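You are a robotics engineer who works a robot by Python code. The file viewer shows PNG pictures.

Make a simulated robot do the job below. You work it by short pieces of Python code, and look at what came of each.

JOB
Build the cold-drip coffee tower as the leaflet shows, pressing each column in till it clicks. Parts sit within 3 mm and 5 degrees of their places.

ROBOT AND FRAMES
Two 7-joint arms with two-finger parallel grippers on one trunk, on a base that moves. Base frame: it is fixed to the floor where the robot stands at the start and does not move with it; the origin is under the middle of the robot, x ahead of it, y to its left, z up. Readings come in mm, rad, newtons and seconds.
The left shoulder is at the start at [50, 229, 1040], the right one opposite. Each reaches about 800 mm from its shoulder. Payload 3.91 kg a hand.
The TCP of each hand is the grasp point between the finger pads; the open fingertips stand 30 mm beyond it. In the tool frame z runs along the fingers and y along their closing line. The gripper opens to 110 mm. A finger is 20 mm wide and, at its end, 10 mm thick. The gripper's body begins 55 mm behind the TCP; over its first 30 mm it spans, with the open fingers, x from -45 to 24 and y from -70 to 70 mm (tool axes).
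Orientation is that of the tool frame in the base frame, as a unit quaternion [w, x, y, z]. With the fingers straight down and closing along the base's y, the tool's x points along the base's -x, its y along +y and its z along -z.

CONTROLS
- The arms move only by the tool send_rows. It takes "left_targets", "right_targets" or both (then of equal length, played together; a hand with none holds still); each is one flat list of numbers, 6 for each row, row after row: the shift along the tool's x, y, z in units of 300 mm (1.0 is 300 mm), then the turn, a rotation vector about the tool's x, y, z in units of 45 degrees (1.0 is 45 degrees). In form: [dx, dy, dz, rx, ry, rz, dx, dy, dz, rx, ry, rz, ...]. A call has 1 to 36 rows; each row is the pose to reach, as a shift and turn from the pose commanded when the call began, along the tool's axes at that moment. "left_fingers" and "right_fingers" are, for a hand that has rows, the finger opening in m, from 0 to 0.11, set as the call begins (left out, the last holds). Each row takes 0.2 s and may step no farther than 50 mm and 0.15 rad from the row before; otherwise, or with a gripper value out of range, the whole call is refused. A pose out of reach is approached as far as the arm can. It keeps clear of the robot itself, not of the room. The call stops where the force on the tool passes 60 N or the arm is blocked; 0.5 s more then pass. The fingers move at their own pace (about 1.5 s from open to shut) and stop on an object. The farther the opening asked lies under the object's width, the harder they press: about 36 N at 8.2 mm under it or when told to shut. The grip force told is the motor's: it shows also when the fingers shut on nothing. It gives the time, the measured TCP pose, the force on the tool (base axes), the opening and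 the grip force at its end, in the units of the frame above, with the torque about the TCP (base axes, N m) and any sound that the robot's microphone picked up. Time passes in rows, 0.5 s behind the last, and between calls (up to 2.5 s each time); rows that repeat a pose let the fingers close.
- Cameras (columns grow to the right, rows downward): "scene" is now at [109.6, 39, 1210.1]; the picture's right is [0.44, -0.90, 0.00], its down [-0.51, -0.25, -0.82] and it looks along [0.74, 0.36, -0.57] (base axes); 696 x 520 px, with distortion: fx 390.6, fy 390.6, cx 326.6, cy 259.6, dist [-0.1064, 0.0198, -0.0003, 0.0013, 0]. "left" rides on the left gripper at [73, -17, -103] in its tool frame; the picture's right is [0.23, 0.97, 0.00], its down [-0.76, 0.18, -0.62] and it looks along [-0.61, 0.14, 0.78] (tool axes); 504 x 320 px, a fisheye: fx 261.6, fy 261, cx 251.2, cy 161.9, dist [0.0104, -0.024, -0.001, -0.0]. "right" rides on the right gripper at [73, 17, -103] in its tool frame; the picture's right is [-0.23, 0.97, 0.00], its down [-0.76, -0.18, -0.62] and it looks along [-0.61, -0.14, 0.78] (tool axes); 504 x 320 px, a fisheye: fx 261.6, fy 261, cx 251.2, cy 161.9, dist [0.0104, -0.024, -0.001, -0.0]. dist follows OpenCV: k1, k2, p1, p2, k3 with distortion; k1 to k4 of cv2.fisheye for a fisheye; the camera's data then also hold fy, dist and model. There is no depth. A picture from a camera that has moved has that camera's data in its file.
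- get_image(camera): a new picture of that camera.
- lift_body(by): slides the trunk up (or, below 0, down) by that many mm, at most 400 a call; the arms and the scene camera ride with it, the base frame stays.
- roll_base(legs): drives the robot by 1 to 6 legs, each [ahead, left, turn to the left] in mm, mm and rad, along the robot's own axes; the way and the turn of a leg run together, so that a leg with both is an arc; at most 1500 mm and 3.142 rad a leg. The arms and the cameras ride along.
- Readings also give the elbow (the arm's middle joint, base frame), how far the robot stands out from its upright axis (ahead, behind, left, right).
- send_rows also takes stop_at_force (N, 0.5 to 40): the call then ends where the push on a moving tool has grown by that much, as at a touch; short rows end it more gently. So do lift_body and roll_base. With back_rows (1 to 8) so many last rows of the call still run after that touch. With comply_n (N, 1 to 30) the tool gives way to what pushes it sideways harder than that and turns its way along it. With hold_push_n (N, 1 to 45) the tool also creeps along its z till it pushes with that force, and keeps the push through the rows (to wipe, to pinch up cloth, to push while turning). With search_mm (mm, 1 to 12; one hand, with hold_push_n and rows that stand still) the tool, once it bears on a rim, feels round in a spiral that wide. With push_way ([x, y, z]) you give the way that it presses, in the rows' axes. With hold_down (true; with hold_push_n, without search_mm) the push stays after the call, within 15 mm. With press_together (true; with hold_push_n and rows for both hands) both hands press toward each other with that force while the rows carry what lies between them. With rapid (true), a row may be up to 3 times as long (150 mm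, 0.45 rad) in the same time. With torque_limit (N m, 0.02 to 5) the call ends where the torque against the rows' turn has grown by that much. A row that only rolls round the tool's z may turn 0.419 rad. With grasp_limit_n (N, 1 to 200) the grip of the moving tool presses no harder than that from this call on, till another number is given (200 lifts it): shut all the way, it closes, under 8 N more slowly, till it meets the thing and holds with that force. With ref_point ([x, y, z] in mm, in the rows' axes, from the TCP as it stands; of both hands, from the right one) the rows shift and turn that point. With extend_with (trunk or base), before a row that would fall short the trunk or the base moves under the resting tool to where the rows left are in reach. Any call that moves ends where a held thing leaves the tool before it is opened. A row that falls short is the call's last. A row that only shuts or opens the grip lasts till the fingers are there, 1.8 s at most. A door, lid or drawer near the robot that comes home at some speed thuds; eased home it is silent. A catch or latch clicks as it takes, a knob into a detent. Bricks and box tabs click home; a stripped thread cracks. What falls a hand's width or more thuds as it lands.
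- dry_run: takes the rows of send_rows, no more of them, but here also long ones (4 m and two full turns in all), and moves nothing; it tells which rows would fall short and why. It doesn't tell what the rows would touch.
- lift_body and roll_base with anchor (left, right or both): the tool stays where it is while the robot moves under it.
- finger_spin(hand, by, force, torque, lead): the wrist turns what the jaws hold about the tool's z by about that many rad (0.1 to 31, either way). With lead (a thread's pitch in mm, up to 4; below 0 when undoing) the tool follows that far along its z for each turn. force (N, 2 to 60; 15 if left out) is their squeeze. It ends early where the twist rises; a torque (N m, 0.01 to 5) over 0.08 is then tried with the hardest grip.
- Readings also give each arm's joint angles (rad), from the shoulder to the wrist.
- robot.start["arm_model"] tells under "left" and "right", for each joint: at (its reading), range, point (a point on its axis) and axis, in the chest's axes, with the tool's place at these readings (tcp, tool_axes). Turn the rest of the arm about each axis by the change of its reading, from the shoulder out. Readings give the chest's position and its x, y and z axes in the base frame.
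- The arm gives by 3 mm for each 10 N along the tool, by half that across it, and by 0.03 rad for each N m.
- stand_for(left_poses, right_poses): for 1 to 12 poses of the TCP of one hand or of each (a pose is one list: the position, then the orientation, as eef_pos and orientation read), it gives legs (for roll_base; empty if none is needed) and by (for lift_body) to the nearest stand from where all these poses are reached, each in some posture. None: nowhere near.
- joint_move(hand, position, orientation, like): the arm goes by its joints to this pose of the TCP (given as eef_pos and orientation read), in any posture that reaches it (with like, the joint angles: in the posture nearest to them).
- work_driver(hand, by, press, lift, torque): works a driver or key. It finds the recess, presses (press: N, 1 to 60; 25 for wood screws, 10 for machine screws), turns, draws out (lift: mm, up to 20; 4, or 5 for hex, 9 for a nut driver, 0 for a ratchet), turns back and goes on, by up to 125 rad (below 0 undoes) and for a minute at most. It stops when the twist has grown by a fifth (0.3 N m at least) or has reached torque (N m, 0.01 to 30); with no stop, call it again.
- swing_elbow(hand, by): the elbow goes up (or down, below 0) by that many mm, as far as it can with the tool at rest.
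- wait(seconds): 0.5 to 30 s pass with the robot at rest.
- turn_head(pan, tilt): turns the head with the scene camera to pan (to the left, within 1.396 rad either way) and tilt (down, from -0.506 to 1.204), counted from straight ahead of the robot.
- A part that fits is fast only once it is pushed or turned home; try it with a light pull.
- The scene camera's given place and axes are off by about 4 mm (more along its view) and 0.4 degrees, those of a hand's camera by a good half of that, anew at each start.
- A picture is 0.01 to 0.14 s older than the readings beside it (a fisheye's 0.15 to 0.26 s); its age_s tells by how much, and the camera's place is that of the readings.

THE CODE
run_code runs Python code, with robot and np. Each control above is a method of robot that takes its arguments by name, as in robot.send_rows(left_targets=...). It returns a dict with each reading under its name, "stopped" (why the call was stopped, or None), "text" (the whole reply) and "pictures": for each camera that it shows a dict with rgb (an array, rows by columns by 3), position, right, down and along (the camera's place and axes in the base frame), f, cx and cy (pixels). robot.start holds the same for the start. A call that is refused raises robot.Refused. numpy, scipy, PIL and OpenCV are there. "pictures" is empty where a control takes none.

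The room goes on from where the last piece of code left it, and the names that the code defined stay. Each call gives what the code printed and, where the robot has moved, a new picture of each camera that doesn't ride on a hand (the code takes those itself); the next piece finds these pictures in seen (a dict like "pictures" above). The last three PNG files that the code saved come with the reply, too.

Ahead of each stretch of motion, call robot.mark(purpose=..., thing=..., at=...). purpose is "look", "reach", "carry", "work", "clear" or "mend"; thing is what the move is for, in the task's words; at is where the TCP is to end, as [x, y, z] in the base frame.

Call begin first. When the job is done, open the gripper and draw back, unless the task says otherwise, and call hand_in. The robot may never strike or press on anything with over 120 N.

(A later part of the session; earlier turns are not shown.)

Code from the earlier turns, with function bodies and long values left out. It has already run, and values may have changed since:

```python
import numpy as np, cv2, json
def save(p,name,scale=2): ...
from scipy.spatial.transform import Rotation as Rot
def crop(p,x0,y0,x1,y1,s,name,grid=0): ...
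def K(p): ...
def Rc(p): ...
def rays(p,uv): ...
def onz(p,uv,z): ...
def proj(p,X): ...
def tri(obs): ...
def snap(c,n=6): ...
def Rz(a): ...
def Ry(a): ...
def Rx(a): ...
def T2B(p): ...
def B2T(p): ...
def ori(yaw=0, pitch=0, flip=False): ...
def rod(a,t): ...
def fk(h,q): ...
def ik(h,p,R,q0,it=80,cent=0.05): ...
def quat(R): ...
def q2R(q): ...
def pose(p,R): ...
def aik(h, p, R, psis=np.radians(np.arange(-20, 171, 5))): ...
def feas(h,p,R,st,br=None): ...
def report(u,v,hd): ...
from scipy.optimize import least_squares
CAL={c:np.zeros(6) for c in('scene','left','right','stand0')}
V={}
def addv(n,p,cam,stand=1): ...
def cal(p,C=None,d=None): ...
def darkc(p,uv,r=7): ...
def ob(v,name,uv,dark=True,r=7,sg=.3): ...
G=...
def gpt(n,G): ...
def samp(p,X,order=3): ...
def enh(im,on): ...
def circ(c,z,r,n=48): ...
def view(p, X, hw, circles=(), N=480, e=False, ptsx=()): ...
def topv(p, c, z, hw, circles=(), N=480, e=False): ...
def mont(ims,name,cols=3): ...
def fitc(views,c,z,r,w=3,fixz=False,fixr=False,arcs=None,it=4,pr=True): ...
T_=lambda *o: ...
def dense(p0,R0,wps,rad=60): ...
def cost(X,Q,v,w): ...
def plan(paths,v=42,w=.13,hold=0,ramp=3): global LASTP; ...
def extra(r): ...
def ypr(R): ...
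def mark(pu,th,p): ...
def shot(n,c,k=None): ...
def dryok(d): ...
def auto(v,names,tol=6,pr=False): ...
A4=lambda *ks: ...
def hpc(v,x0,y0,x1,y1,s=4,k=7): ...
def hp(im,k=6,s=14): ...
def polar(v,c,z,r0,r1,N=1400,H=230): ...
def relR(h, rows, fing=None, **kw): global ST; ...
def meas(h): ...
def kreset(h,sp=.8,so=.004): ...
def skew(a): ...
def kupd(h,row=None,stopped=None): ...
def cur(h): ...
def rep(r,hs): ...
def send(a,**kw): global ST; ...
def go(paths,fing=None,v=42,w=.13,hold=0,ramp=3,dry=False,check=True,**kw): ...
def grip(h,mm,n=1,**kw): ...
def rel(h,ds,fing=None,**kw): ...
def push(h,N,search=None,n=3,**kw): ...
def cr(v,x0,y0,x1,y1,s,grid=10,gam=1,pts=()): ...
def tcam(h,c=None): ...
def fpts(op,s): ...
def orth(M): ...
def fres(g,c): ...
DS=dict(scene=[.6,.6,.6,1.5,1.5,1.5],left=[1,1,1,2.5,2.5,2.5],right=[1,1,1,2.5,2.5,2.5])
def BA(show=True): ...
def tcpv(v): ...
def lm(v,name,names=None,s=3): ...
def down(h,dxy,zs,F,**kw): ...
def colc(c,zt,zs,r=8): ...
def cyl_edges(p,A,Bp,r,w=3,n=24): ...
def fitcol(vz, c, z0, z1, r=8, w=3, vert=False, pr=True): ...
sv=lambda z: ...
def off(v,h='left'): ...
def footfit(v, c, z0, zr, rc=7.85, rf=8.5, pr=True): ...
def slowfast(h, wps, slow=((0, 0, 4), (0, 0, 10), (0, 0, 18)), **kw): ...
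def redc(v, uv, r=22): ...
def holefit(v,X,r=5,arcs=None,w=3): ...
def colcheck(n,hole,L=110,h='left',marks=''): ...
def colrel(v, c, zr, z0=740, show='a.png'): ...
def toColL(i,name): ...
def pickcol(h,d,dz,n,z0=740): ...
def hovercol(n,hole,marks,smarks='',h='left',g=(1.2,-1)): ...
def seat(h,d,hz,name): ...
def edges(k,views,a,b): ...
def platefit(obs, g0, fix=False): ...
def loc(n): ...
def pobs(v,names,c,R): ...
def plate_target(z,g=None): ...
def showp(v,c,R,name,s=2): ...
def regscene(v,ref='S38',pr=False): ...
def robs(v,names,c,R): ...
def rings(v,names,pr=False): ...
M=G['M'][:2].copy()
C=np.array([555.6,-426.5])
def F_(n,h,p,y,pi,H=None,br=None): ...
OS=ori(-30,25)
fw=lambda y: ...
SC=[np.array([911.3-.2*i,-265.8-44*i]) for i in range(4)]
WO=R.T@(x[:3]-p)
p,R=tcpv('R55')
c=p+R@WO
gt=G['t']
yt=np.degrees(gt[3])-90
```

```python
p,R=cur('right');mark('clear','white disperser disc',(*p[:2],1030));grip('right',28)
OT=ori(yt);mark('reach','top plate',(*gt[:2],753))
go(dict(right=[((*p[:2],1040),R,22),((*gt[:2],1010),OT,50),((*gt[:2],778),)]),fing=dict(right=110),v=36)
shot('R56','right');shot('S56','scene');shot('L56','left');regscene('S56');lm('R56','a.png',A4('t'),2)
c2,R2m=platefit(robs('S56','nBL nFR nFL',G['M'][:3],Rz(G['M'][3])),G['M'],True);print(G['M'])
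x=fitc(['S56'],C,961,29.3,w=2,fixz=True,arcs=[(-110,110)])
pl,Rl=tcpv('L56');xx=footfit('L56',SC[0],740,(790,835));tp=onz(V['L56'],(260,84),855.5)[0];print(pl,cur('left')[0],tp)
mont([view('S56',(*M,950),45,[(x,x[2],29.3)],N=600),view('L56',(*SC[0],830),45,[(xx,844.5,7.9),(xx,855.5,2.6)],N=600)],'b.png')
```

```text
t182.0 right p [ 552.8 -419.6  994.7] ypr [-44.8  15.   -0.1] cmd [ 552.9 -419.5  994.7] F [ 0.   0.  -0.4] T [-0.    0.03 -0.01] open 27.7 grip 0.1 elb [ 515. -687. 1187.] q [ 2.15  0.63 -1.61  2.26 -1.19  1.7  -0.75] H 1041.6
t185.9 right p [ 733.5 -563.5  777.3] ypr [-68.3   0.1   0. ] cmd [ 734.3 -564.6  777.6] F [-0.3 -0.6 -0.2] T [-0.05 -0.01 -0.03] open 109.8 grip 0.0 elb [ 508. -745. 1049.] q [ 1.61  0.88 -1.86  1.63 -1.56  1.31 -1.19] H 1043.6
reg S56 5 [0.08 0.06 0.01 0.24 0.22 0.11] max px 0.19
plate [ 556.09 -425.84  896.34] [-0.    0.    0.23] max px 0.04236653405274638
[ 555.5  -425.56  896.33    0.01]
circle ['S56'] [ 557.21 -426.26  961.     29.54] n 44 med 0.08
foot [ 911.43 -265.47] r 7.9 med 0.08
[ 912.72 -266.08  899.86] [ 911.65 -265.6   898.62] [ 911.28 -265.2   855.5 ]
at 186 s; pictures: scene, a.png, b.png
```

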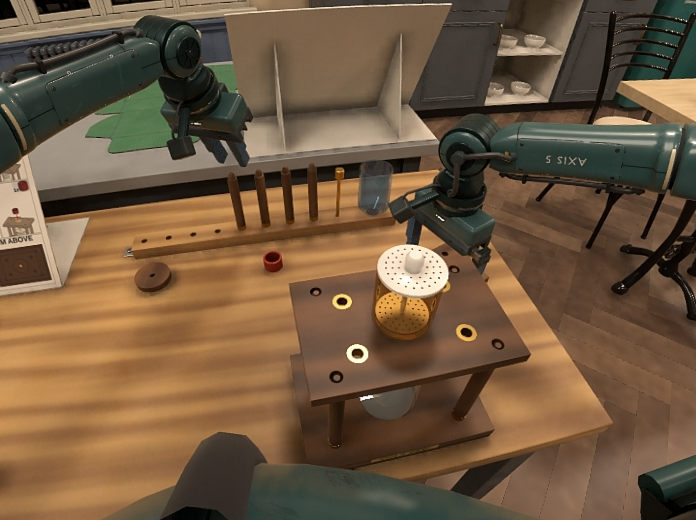

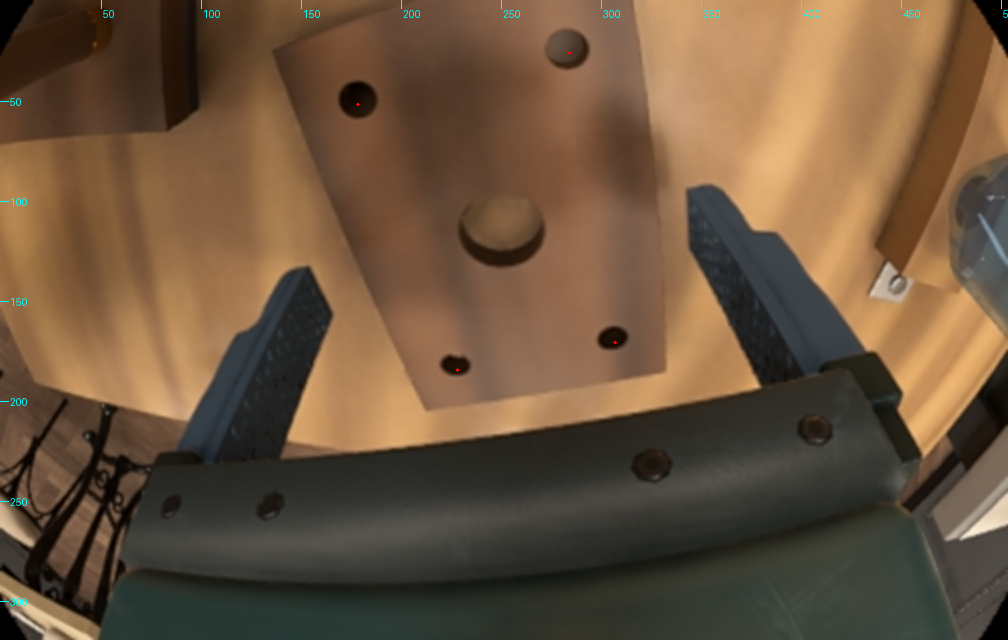

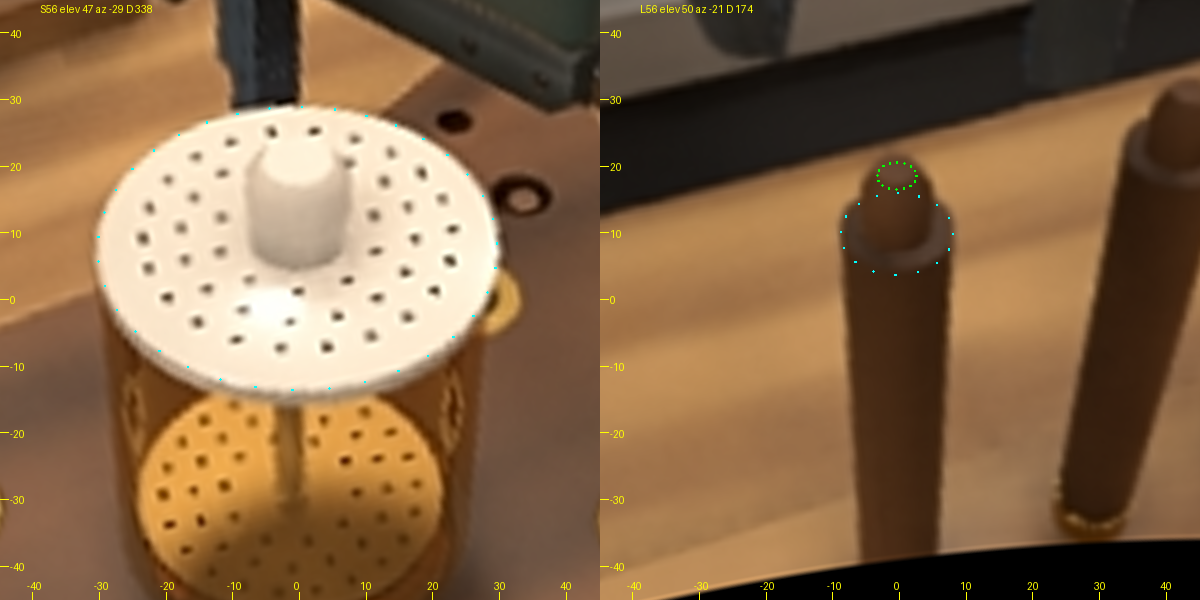

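```python
auto('R56',A4('t'));BA(False)
G['M']=np.r_[c2,Rot.from_matrix(R2m).as_rotvec()[2]];M=G['M'][:2].copy()
def pnp(v,X,U,sg=.3):
    p=V[v];s=least_squares(lambda d:np.r_[((proj(cal(dict(p),None,d),X)-U)/sg).ravel(),d/np.array(DS[p['cam']])/[1.3,1.3,1.3,1,1,1]],np.zeros(6),loss='soft_l1',f_scale=2);p['d']=s.x;cal(p)
    print('pnp',v,s.x,'max px %.2f'%(abs(s.fun[:-6]).max()*sg))
def ringpnp(v,names,arcs={}):
    X=[];U=[]
    for n in names.split():
        P3=gpt(n,G);x=fitc([v],P3,P3[2],9.6 if n[0]=='N' else 5.5,w=3.2 if n[0]=='N' else 2.5,fixz=True,fixr=True,pr=False,arcs=arcs.get(n));X.append(P3);U.append(proj(V[v],x[:3])[0])
    pnp(v,X,U)
mark('reach','first short column',(*SC[0],825))
go(dict(left=[((911.2,-265.2,838),OS)]),v=20,ramp=2)
shot('L57','left');d,p=colrel('L57',SC[0],(755,825),show='b.png');assert np.linalg.norm(d)<5
def pickcol(h,d,dz,n,z0=740):
    rel(h,[(*(d*.5),dz*.25),(*d,dz*.7),(*d,dz)])
    grip(h,0,grasp_limit_n=200)
    v=h[0].upper()+str(n);shot(v,h);p,R=tcpv(v);dd,p=colrel(v,p,(752,p[2]-36),z0)
    return R.T@np.r_[dd,z0-p[2]],R.T@[0,0,1.]
FT,AX=pickcol('left',d*.6,825-p[2],58)
```

```text
t187.4 left p [ 912.4 -266.1  839.8] ypr [-30.1  25.    0. ] cmd [ 911.5 -265.5  838.5] F [-0.4  0.2  0.7] T [-0.    0.03  0.01] open 29.8 grip 0.0 elb [ 600.  -48. 1039.] q [ 1.55  0.1  -1.68  0.8   1.56 -1.05  0.19] H 1043.6
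tcp [ 912.63 -265.34  839.62] [-30.01  24.97  -0.08] col [ 911.56 -265.15] rel [-1.07  0.19]
t188.4 left p [ 912.5 -265.8  823.8] ypr [-30.1  25.    0. ] cmd [ 911.3 -265.5  823.9] F [ 0.5 -0.   0.4] T [ 0.02 -0.01  0.  ] open 29.8 grip 0.0 elb [ 601.  -52. 1027.] q [ 1.53  0.09 -1.68  0.79  1.54 -1.03  0.18] H 1043.6
t189.1 left p [ 912.7 -265.7  823.7] ypr [-30.1  25.    0. ] cmd [ 911.3 -265.5  823.9] F [-0.3  0.4  0.1] T [-0.03 -0.01  0.01] open 15.0 grip 36.0 elb [ 601.  -52. 1027.] q [ 1.53  0.09 -1.68  0.79  1.54 -1.03  0.18] H 1043.6
tcp [ 911.58 -265.78  823.46] [-30.19  25.03  -0.  ] col [ 910.92 -265.28] rel [-0.66  0.5 ]
at 189 s; pictures: scene, b.png, a.png
```

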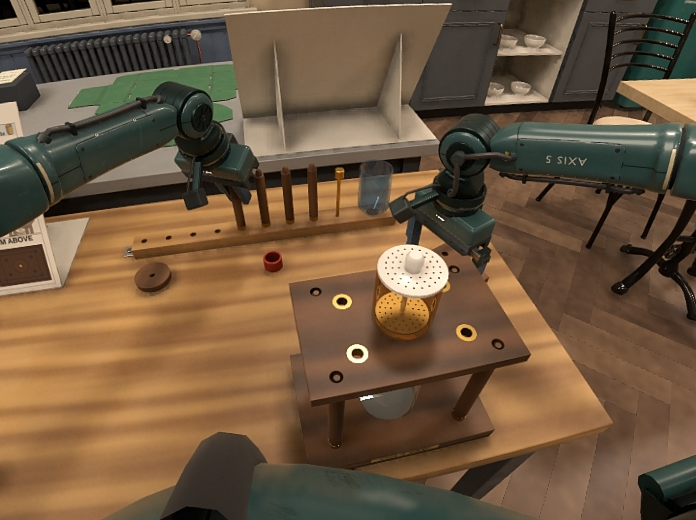

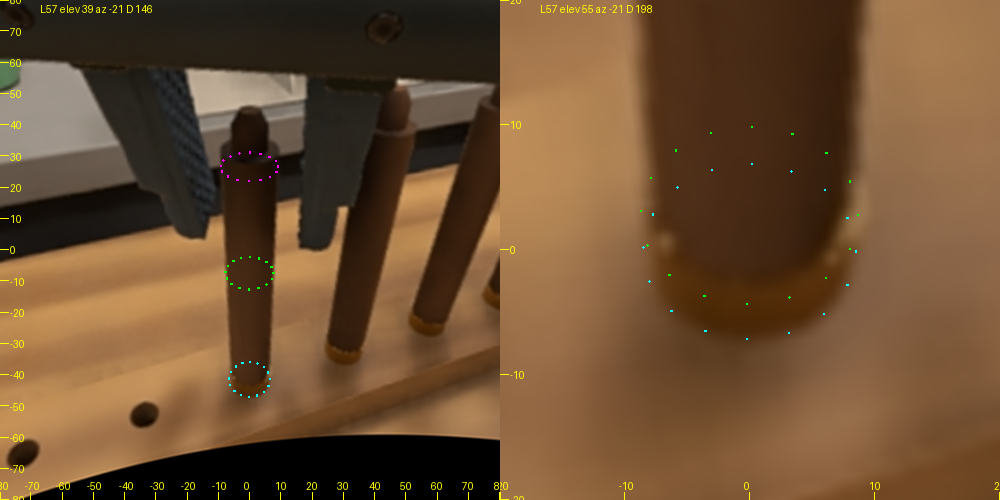

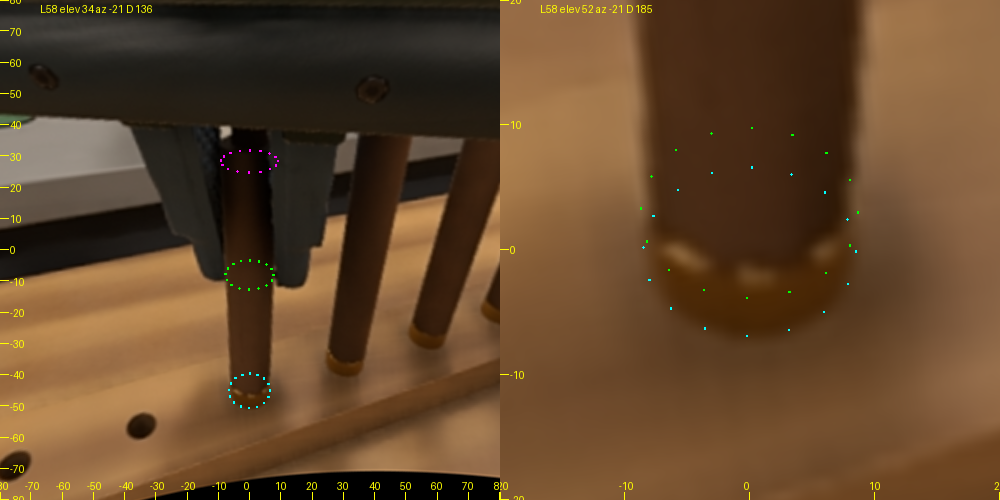

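```python
def over(hole,Rt,hz=23):
    Hh=gpt(hole,G);return Hh+[0,0,hz]-Rt@FT
Rt=ori(-25,25);t=over('NBR',Rt);p,R=cur('left')
mark('carry','first short column',t-[0,0,23])
slowfast('left',[((*p[:2],885),OS,20),((800,-290,985),OS,60),((645,-410,1030),Rt,50),((*t[:2],1030),Rt,18),(t,)])
def hov(n,hole):
    shot('L%d'%n,'left');shot('S%d'%n,'scene');regscene('S%d'%n);lm('L%d'%n,'c.png',A4('N','M'),2);Hh=gpt(hole,G)
    mont([view(v,Hh+[0,0,10],25,[(Hh,Hh[2],9.6)],N=400) for v in('L%d'%n,'S%d'%n)],'b.png')
hov(59,'NBR')
```

```text
t193.0 left p [ 588.5 -476.8 1003.9] ypr [-25.   24.8  -0.3] cmd [ 587.3 -477.8 1003.1] F [ 0.1  0.5 -0.7] T [0.01 0.   0.01] open 15.0 grip 36.1 elb [ 549. -143. 1193.] q [ 2.09 -0.21 -1.56  1.56  1.66 -1.37  1.36] H 1041.4
reg S59 5 [-0.1   0.04 -0.02  0.23  0.39 -0.08] max px 0.12
at 193 s; pictures: scene, c.png, b.png
```

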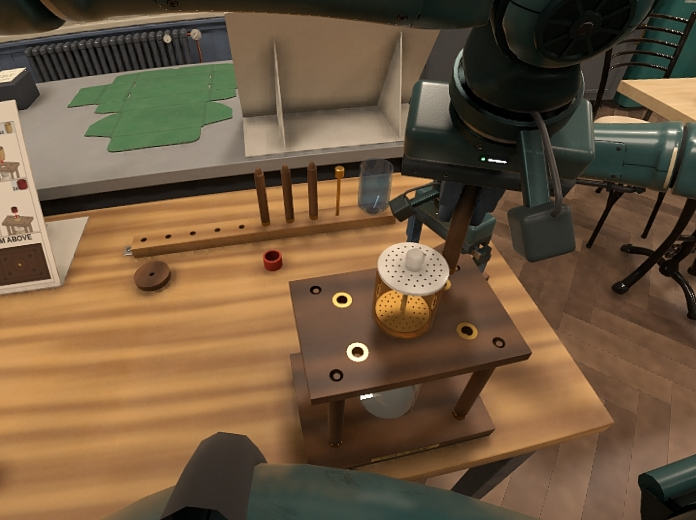

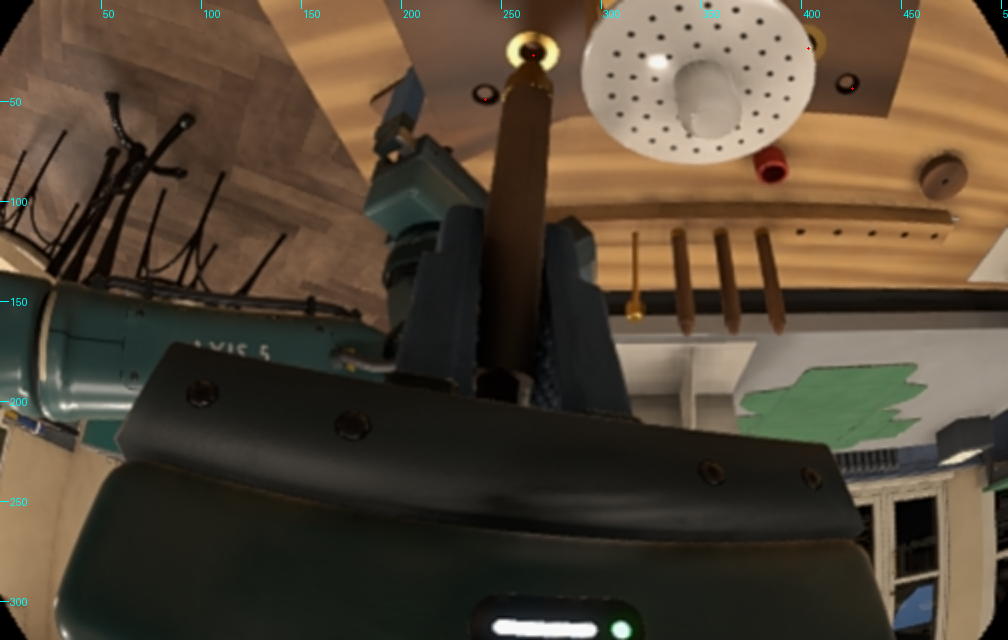

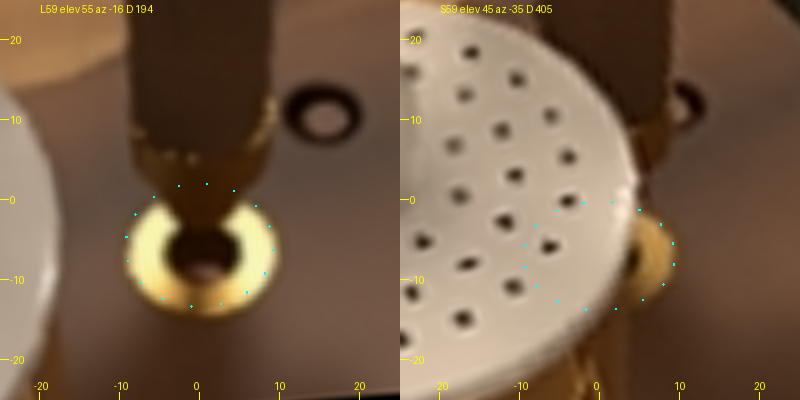

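```python
NEAR=[(-180,-50),(50,180)]
def ringpnp(v,names,arcs={},ex=()):
    X=[];U=[]
    for n in names.split():
        P3=gpt(n,G)
        if n=='lidh':X.append(P3);U.append(darkc(V[v],proj(V[v],P3)[0],5));continue
        x=fitc([v],P3,P3[2],9.6 if n[0]=='N' else 5.6,w=3.2 if n[0]=='N' else 1.9,fixz=True,fixr=True,pr=False,arcs=arcs.get(n));X.append(P3);U.append(proj(V[v],x[:3])[0])
        if len(X)==1:pnp(v,X,U)
    pnp(v,X,U)
def offs(n,hole,marks,sz=None):
    v='L%d'%n;ringpnp(v,hole+' '+marks,{hole:NEAR});p,R=tcpv(v);Hh=gpt(hole,G);F=p+R@FT;zf=F[2]
    x=footfit(v,F,zf,(zf+12,zf+42));d=Hh[:2]-x;print('tcp',p,ypr(R),'axis',R@AX*57.3,'above',zf-Hh[2],'to hole',d,'true-cmd',p-cur('left')[0])
    if sz:y=fitcol({v:(zf+12,zf+42),'S%d'%n:(zf+sz[0],zf+sz[1])},x,zf,zf+100,vert=True);print('two views',Hh[:2]-y[:2])
    mont([view(k,Hh+[0,0,25],32,[(Hh,Hh[2],9.6),(x,zf,8.5),(x,zf+25,7.9),(x,zf-11,3)],N=450) for k in(v,'S%d'%n)],'b.png')
    return d,zf-Hh[2]
d,hz=offs(59,'NBR','MBR MBL lidh',(28,42))
```

```text
pnp L59 [ 0.14  0.72  0.39 -0.6   0.07  0.08] max px 0.03
pnp L59 [-0.87  1.49 -1.6  -3.11  4.09  0.68] max px 0.54
foot [ 586.68 -477.69] r 7.94 med 0.06
tcp [ 587.5  -478.16 1003.84] [-24.95  24.96  -0.12] axis [ 0.1   0.07 57.3 ] above 24.03791464179085 to hole [-0.41  0.01] true-cmd [ 0.2  -0.31  0.69]
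col [ 585.1  -477.24  585.1  -477.23    7.77] n 195 med 0.0
two views [ 1.17 -0.44]
at 193 s; pictures: b.png
```

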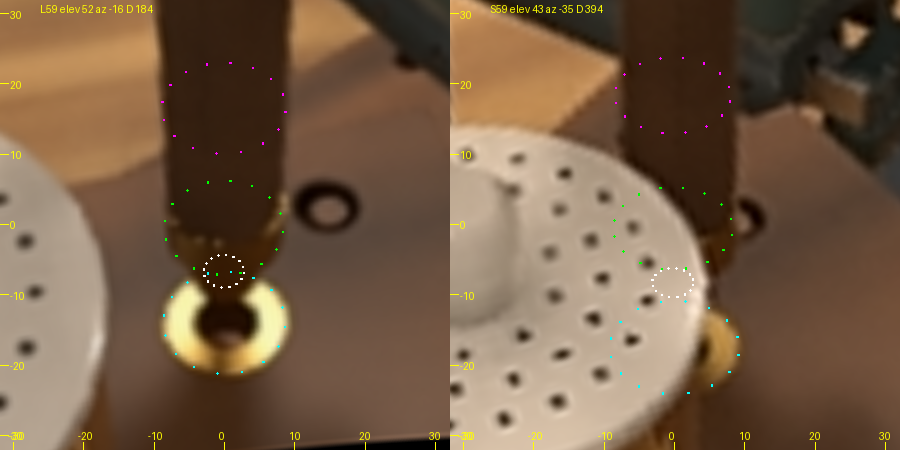

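```python
seat('left',(.2,-.2),hz,'first short column')
shot('L60','left');shot('S60','scene');regscene('S60');Hh=gpt('NBR',G)
mont([view(k,Hh+[0,0,10],25,N=450) for k in('L60','S60')],'b.png')
```

```text
t196.5 left p [ 588.1 -477.5  980.8] ypr [-25.3  25.1  -0.1] cmd [ 588.1 -477.5  980.8] F [ 1.1 -0.4  0.1] T [-0.02 -0.09  0.02] open 15.0 grip 35.9 elb [ 554. -143. 1180.] q [ 2.06 -0.21 -1.59  1.59  1.62 -1.35  1.4 ] H 1041.3
   ! ['heard: snap', "stopped in row 15 (left hand): the force on the tool changed by as much as was asked; the commanded pose now lies on the row's line, as far along as the tool got"]
t197.2 left p [ 588.2 -477.5  980.8] ypr [-25.3  25.1  -0.1] cmd [ 588.1 -477.5  981.5] F [-0.5 -0.6 -3. ] T [ 0.01 -0.11  0.04] open 15.0 grip 36.3 elb [ 554. -146. 1183.] q [ 2.06 -0.21 -1.59  1.59  1.62 -1.35  1.4 ] H 1041.3
pull [ 0.35  0.08 -2.55]
reg S60 5 [-0.08  0.07 -0.02  0.23  0.36 -0.08] max px 0.16
at 197 s; pictures: scene, b.png
```

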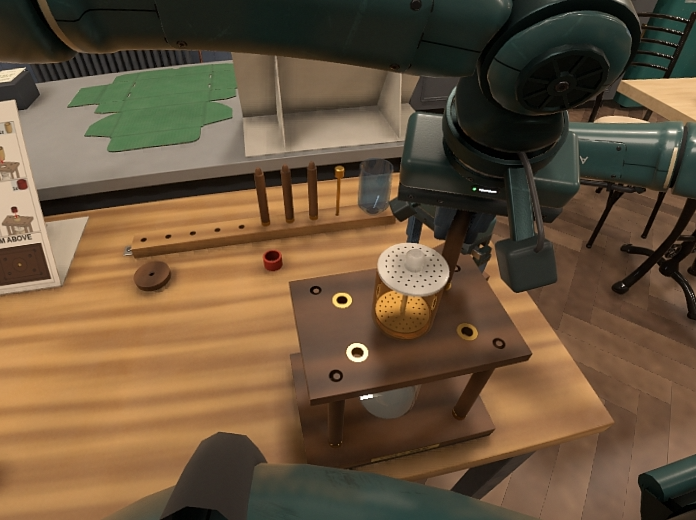

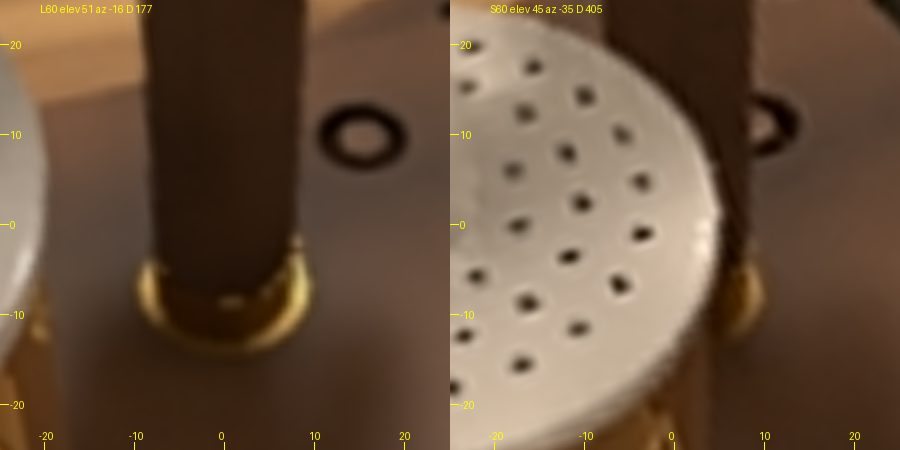

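```python
def fetch(i,pitch,n,name):
    global FT,AX,OS
    OS=ori(-30,pitch);p,R=cur('left')
    mark('clear','short column',(*p[:2],1062));grip('left',30)
    mark('reach',name,(*SC[i],825))
    go(dict(left=[((*p[:2],1068),R,18),((740,(p[1]+SC[i][1])/2+15,1060),OS,70),((*SC[i],940),OS,25),((*SC[i],898),OS)]))
    go(dict(left=[((*SC[i],838),OS)]),v=20,ramp=2)
    shot('L%d'%n,'left');shot('S%d'%n,'scene');d,p=colrel('L%d'%n,SC[i],(765,825),show='b.png');assert np.linalg.norm(d)<5
    FT,AX=pickcol('left',d*.6,825.5-p[2],n+1)
fetch(1,27,61,'second short column')
Rt=ori(-50,27);t=over('NFR',Rt);p,R=cur('left')
mark('carry','second short column',t-[0,0,23])
slowfast('left',[((*p[:2],885),OS,20),((790,-320,1020),OS,60),((570,-385,1095),Rt,50),((*t[:2],1095),Rt,18),(t,)])
hov(63,'NFR')
```

```text
t197.8 left p [ 587.8 -477.2  981.8] ypr [-25.2  25.1  -0.1] cmd [ 588.1 -477.5  981.5] F [ 0.7  0.8 -0.3] T [0.03 0.01 0.02] open 30.3 grip 0.2 elb [ 555. -148. 1183.] q [ 2.06 -0.21 -1.59  1.59  1.62 -1.35  1.4 ] H 1041.4
t201.4 left p [ 910.6 -310.5  897.4] ypr [-29.9  27.1  -0.3] cmd [ 910.9 -310.1  897.7] F [-0.3 -0.6 -0.8] T [ 0.03 -0.01 -0.01] open 30.3 grip 0.2 elb [ 598.  -81. 1061.] q [ 1.64 -0.   -1.64  0.74  1.57 -1.11  0.23] H 1041.5
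t202.8 left p [ 912.6 -311.5  840. ] ypr [-29.9  27.   -0.3] cmd [ 911.5 -310.3  838.5] F [ 0.2 -0.8 -0.4] T [-0.02 -0.01 -0.01] open 30.3 grip 0.0 elb [ 603.  -86. 1032.] q [ 1.54 -0.01 -1.66  0.72  1.51 -1.03  0.23] H 1041.5
tcp [ 911.2  -311.89  839.84] [-30.01  27.17  -0.23] col [ 912.17 -310.37] rel [0.97 1.53]
t203.8 left p [ 913.5 -309.4  825.3] ypr [-29.9  27.   -0.3] cmd [ 912.4 -309.4  824.4] F [-0.1 -0.   0.5] T [ 0.   -0.01  0.01] open 30.3 grip 0.0 elb [ 599.  -84. 1022.] q [ 1.52 -0.01 -1.65  0.7   1.5  -1.01  0.21] H 1041.5
t204.6 left p [ 913.4 -309.6  825.3] ypr [-29.9  27.   -0.3] cmd [ 912.4 -309.4  824.4] F [ 0.2  0.1 -0.1] T [-0.03  0.01  0.01] open 14.9 grip 35.7 elb [ 599.  -84. 1022.] q [ 1.52 -0.01 -1.65  0.7   1.51 -1.01  0.21] H 1041.5
tcp [ 911.67 -309.47  826.38] [-29.93  26.99  -0.29] col [ 911.5  -309.37] rel [-0.17  0.1 ]
t209.5 left p [ 524.3 -479.  1002.3] ypr [-50.2  26.9  -0.2] cmd [ 525.7 -478.4 1004.9] F [ 0.4 -0.4  0.8] T [-0.01 -0.03  0.02] open 14.9 grip 36.0 elb [ 555. -127. 1196.] q [ 2.09 -0.14 -1.49  1.78  1.65 -1.24  1.13] H 1042.2
reg S63 5 [0.05 0.04 0.02 0.39 0.31 0.11] max px 0.20
at 209 s; pictures: scene, a.png, c.png, b.png
```

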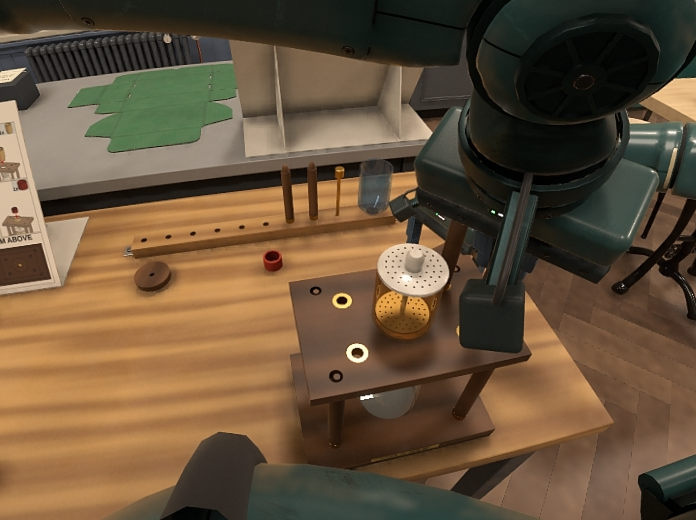

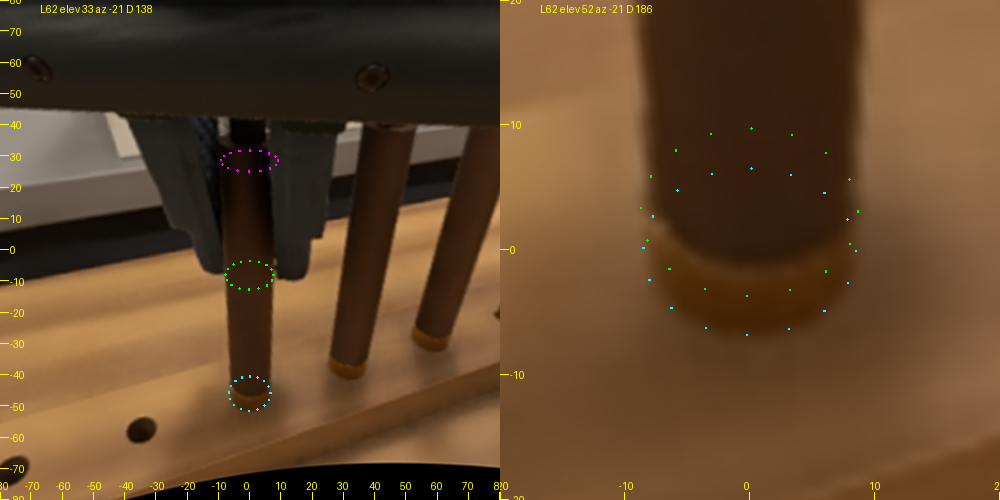

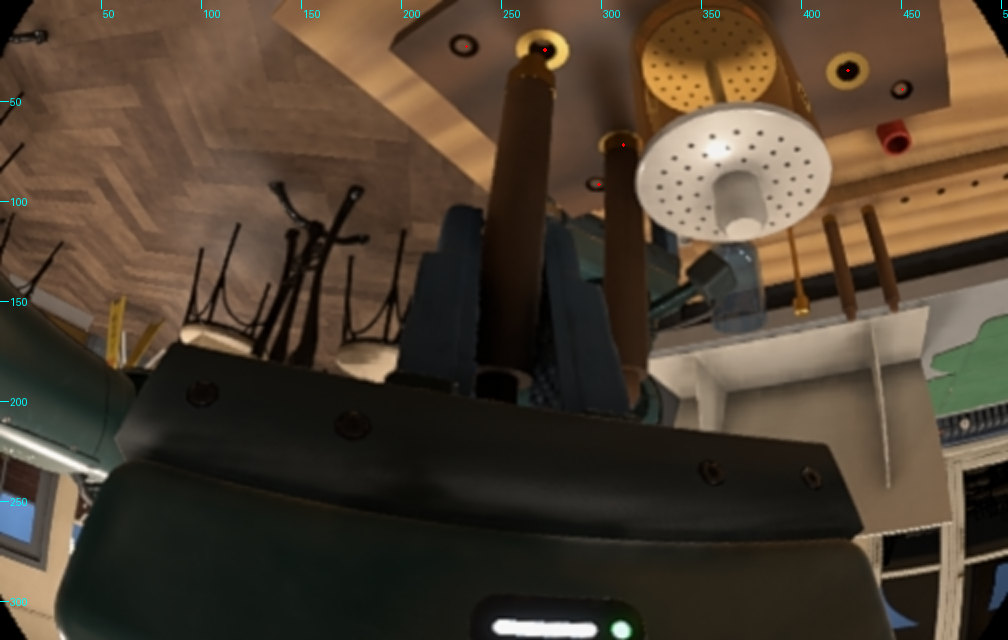

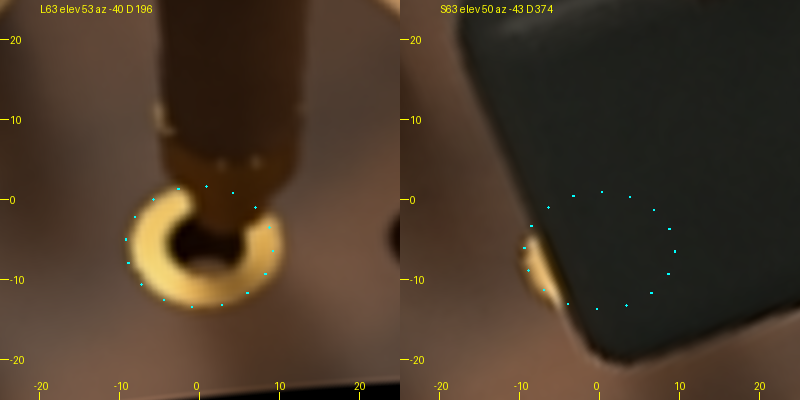

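```python
d,hz=offs(63,'NFR','NBL MFR MBL')
```

```text
pnp L63 [ 0.72 -0.12 -0.13  0.13  0.46  0.25] max px 0.03
pnp L63 [ 0.75 -0.54  0.73 -0.14  1.22 -0.7 ] max px 0.33
foot [ 524.14 -479.62] r 7.95 med 0.07
tcp [ 524.17 -479.98 1003.42] [-50.11  26.92  -0.08] axis [-0.1  -0.18 57.3 ] above 20.702036830795464 to hole [2.18 1.7 ] true-cmd [-1.52 -1.58 -1.46]
at 209 s; pictures: b.png
```

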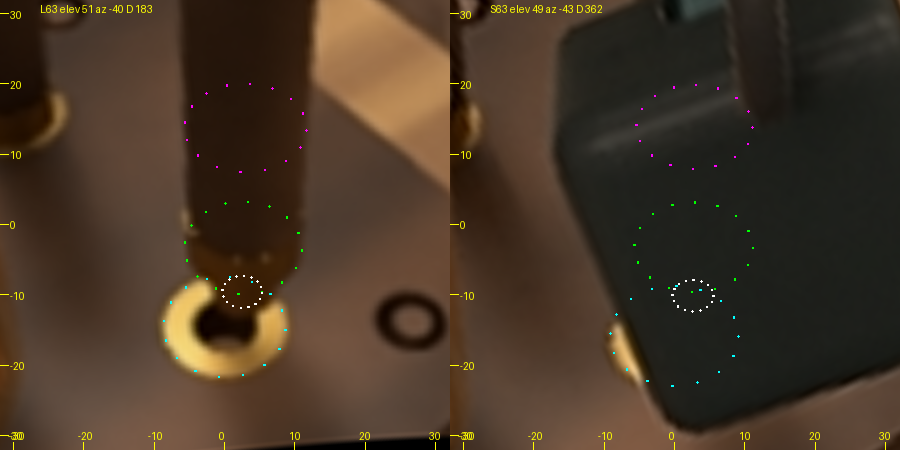

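```python
seat('left',(1.4,.8),hz+1,'second short column')
shot('L64','left');shot('S64','scene');regscene('S64');Hh=gpt('NFR',G)
mont([view(k,Hh+[0,0,10],25,N=400) for k in('L64',)],'b.png')
```

```text
t212.6 left p [ 527.7 -478.6  982.1] ypr [-50.2  27.1  -0.2] cmd [ 527.1 -477.5  976.3] F [ 0.3 -5.4  8.5] T [ 0.12  0.04 -0.01] open 14.9 grip 35.9 elb [ 559. -124. 1190.] q [ 2.07 -0.14 -1.55  1.81  1.61 -1.19  1.16] H 1040.7
   ! ['heard: snap']
t213.2 left p [ 527.8 -478.6  982.1] ypr [-50.2  27.1  -0.2] cmd [ 527.1 -477.5  977.7] F [-0.3 -5.   7.6] T [0.1  0.01 0.  ] open 14.9 grip 36.1 elb [ 555. -126. 1189.] q [ 2.07 -0.14 -1.54  1.81  1.61 -1.19  1.16] H 1040.5
pull [ 0.1  -4.68  7.94]
reg S64 5 [-0.17 -0.05 -0.19  0.2   0.39 -0.02] max px 0.10
at 213 s; pictures: scene, b.png
```

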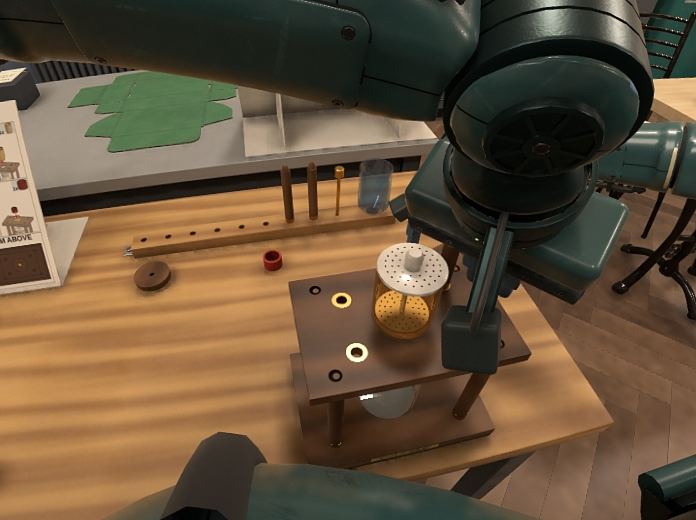

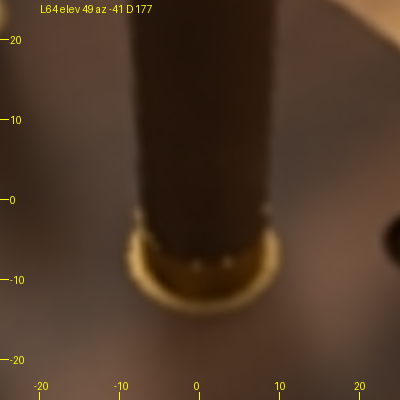

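```python
r=rel('left',[(0,-.5,3)]+[(0,-.8,5.6)]*3);print('pull',B2T(r['left_mean force']))
assert abs(meas('left')[0][2]-982.1)<2
fetch(2,32,65,'third short column')
Rt=ori(-15,32);t=over('NBL',Rt);p,R=cur('left')
mark('carry','third short column',t-[0,0,23])
slowfast('left',[((*p[:2],885),OS,20),((800,-345,990),OS,60),((660,-360,1035),Rt,50),((*t[:2],1035),Rt,18),(t,)])
hov(67,'NBL')
```

```text
t214.1 left p [ 526.3 -477.5  982.2] ypr [-50.1  27.3  -0.5] cmd [ 527.  -478.2  983.3] F [ 0.7 -1.5 -5. ] T [-0.29  0.01 -0.04] open 14.9 grip 35.9 elb [ 559. -123. 1190.] q [ 2.07 -0.14 -1.54  1.82  1.61 -1.19  1.16] H 1040.4
pull [ 0.99 -2.26 -4.08]
t215.6 left p [ 526.5 -477.9  981.8] ypr [-50.   27.3  -0.4] cmd [ 527.  -478.2  983.3] F [ 0.4  0.3 -0.1] T [-0.01 -0.02  0.02] open 30.2 grip 0.0 elb [ 559. -124. 1188.] q [ 2.07 -0.14 -1.54  1.82  1.61 -1.19  1.16] H 1040.5
t219.4 left p [ 910.6 -352.9  898.5] ypr [-30.3  31.9   0.2] cmd [ 910.9 -353.6  898.1] F [ 0.7  0.2 -0.1] T [0.02 0.01 0.02] open 30.2 grip 0.1 elb [ 596. -110. 1064.] q [ 1.64 -0.08 -1.67  0.72  1.54 -1.02  0.3 ] H 1040.6
t221.0 left p [ 911.6 -353.9  837.7] ypr [-30.2  31.9   0.2] cmd [ 911.  -353.8  838. ] F [ 0.5 -0.  -0.7] T [ 0.01 -0.01 -0.01] open 30.2 grip 0.0 elb [ 594. -109. 1033.] q [ 1.55 -0.1  -1.74  0.69  1.52 -0.92  0.31] H 1040.2
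tcp [ 910.53 -355.85  838.91] [-30.23  31.85   0.31] col [ 910.27 -353.78] rel [-0.26  2.07]
t222.0 left p [ 910.4 -352.8  824.6] ypr [-30.2  31.9   0.3] cmd [ 910.8 -352.6  824.6] F [ 0.2 -1.2  1.1] T [-0.04 -0.02  0.01] open 30.2 grip 0.0 elb [ 596. -114. 1027.] q [ 1.53 -0.09 -1.74  0.69  1.51 -0.9   0.31] H 1040.2
t222.5 left p [ 910.3 -352.9  824.5] ypr [-30.2  31.9   0.2] cmd [ 910.8 -352.6  824.6] F [ 0.1 -0.2  0.2] T [-0.02  0.04 -0.01] open 15.0 grip 35.8 elb [ 596. -114. 1027.] q [ 1.53 -0.09 -1.74  0.69  1.51 -0.9   0.31] H 1040.2
tcp [ 910.37 -354.24  824.96] [-30.28  31.99   0.18] col [ 912.25 -354.92] rel [ 1.88 -0.68]
t226.4 left p [ 584.2 -374.7 1005.6] ypr [-15.1  31.8  -0. ] cmd [ 584.  -373.6 1004.6] F [ 1.   0.4 -1. ] T [-0.01 -0.02  0.04] open 14.9 grip 36.1 elb [ 547.  -61. 1214.] q [ 2.17  0.08 -1.59  1.98  1.57 -1.4   1.68] H 1040.7
reg S67 5 [ 0.07  0.06  0.01  0.31  0.17 -0.14] max px 0.08
at 226 s; pictures: scene, a.png, c.png, b.png
```

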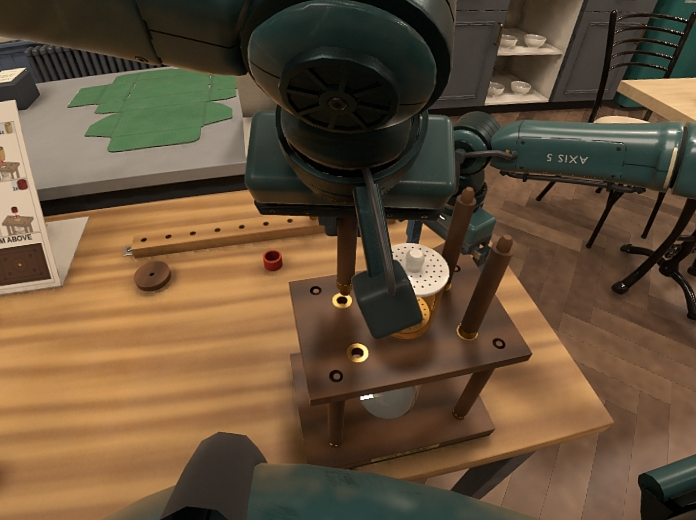

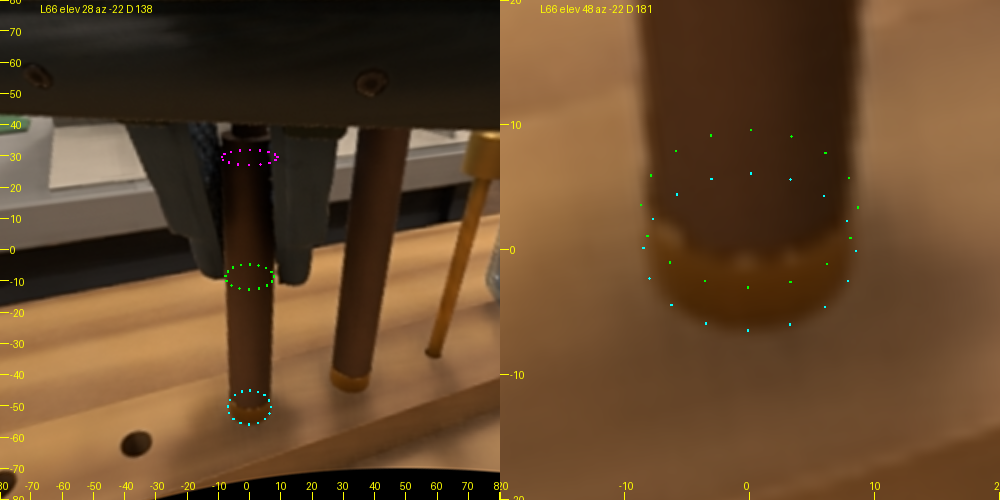

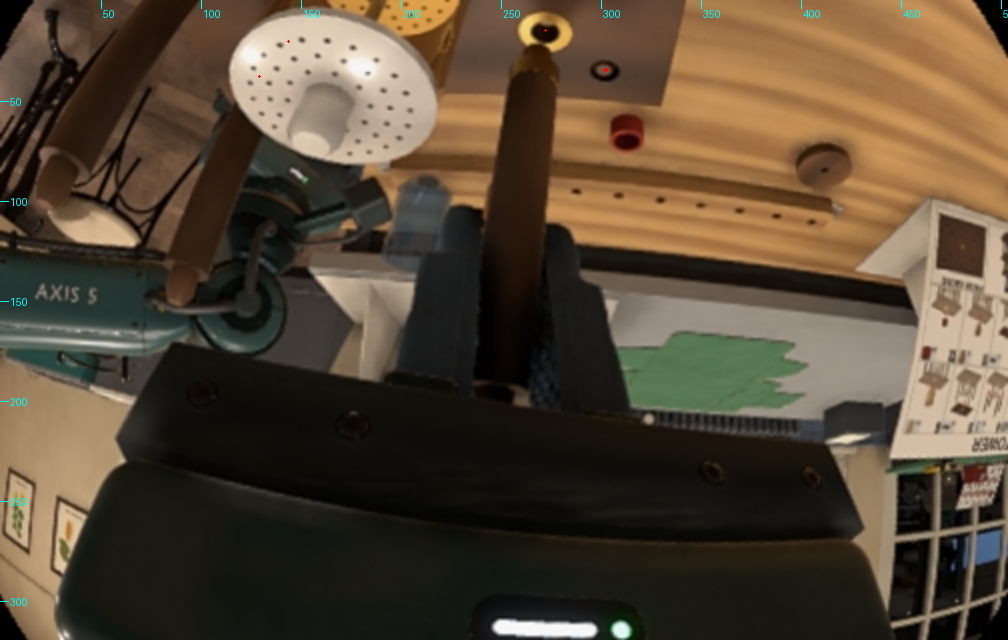

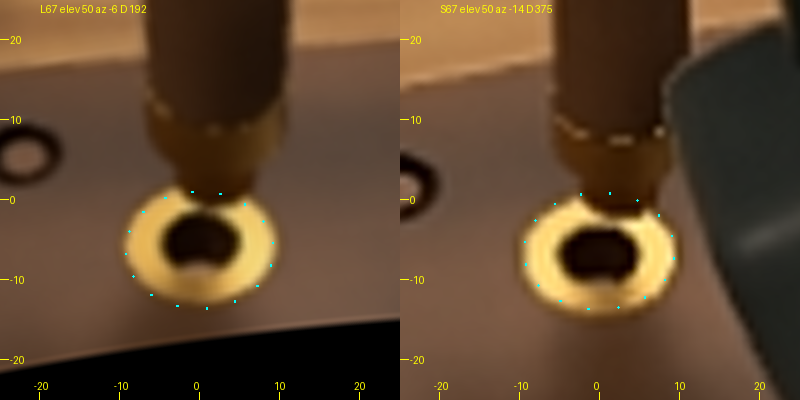

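```python
def updM(v,names):
    c,Rm=platefit(robs(v,names,G['M'][:3],Rz(G['M'][3])),G['M'],True);G['M']=np.r_[c,Rot.from_matrix(Rm).as_rotvec()[2]]
updM('S67','nBL nFL mBL mFL mFR')
d,hz=offs(67,'NBL','MBL lidh')
```

```text
plate [ 555.48 -425.37  896.11] [ 0.01 -0.02  0.17] max px 0.4217142094585143
pnp L67 [ 0.51 -0.98 -0.64  0.82  0.35  0.14] max px 0.04
pnp L67 [-0.35 -1.4  -0.09  0.83  2.65  0.73] max px 2.07
foot [ 585.3  -375.71] r 7.95 med 0.07
tcp [ 583.43 -375.57 1003.95] [-14.94  31.91   0.11] axis [ 0.09  0.04 57.3 ] above 22.884160380553112 to hole [-0.    2.39] true-cmd [-0.56 -1.95 -0.62]
at 226 s; pictures: b.png
```

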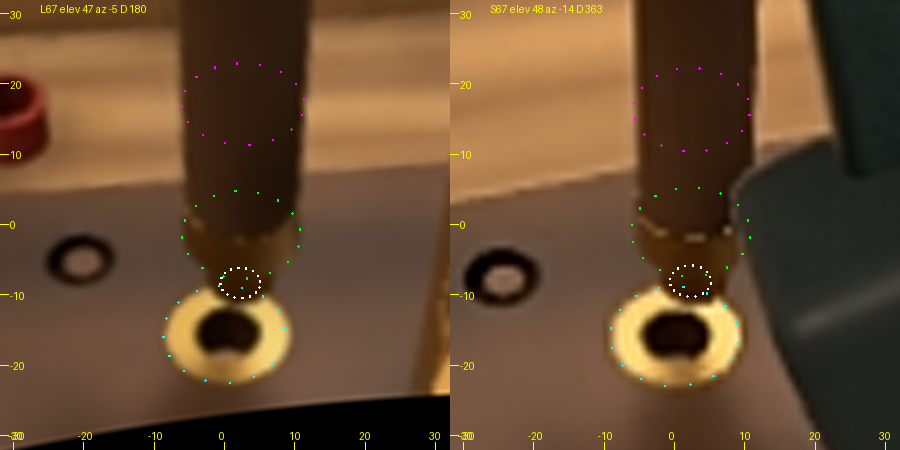

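```python
def seat(h,d,hz,name):
    p,R=cur(h);mark('work',name,p+[d[0],d[1],-hz])
    zs=[z for z in(1.5,4,7,10) if z<hz-14]+list(np.arange(hz-13,hz+12,2))
    r=down(h,d,zs,10)
    if 'heard' in r['text'] and r['stopped']:
        r=rel(h,[(0,0,1.2)]*3);print('pull',B2T(r[h+'_mean force']))
seat('left',(.2,1.3),hz,'third short column')
shot('L68','left');shot('S68','scene');regscene('S68');Hh=gpt('NBL',G)
mont([view(k,Hh+[0,0,10],25,N=400) for k in('L68','S68')],'b.png')
```

```text
t228.9 left p [ 584.5 -372.5  990. ] ypr [-15.1  31.8  -0. ] cmd [ 584.5 -372.5  990. ] F [-0.1  0.2  0.9] T [0.02 0.02 0.05] open 14.9 grip 36.3 elb [ 549.  -59. 1211.] q [ 2.15  0.08 -1.62  2.01  1.53 -1.38  1.7 ] H 1040.5
   ! ["stopped in row 10 (left hand): the force on the tool changed by as much as was asked; the commanded pose now lies on the row's line, as far along as the tool got"]
reg S68 5 [-0.04 -0.05 -0.04  0.2   0.28 -0.02] max px 0.12
at 229 s; pictures: scene, b.png
```

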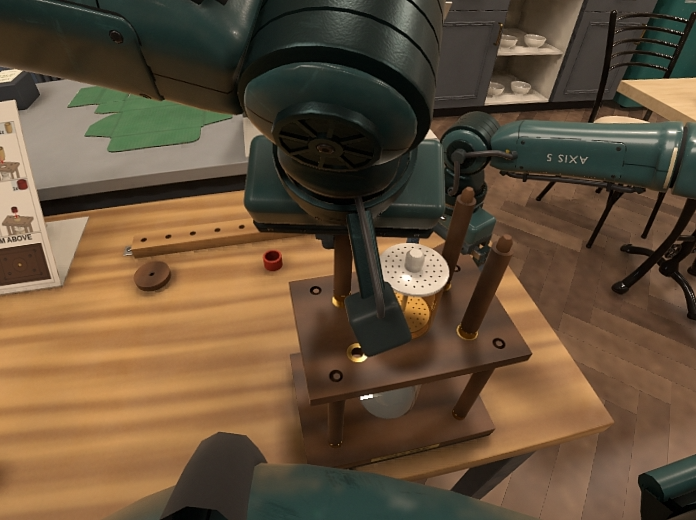

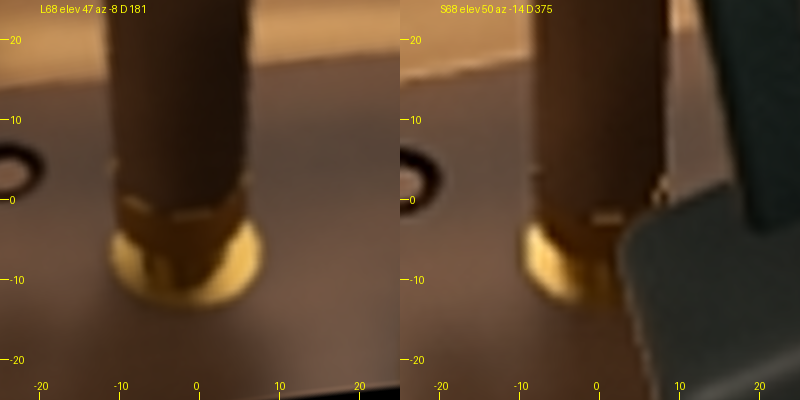

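```python
ringpnp('L68','NBL MBL',{'NBL':[(-150,-75),(75,150)]});p,R=tcpv('L68');F=p+R@FT;zf=F[2];x=footfit('L68',F,zf,(zf+12,zf+42));print(p,zf-Hh[2],Hh[:2]-x,p-cur('left')[0])
mont([view('L68',Hh+[0,0,5],16,[(Hh,Hh[2],9.6),(Hh,Hh[2],4.8),(x,zf,8.5),(x,zf+8,8.5)],N=600,e=True),cr('L67',245,0,295,50,12),cr('L68',245,0,295,50,12)],'b.png')
```

```text
pnp L68 [-1.54 -0.42 -0.15  0.31 -0.81 -0.47] max px 0.05
pnp L68 [-1.6  -0.49  0.12  0.16 -1.31 -0.07] max px 0.20
foot [ 585.01 -372.7 ] r 7.95 med 0.05
[ 583.33 -372.5   989.61] 8.540046943957122 [ 0.3  -0.62] [-1.22 -0.01 -0.39]
at 229 s; pictures: b.png
```

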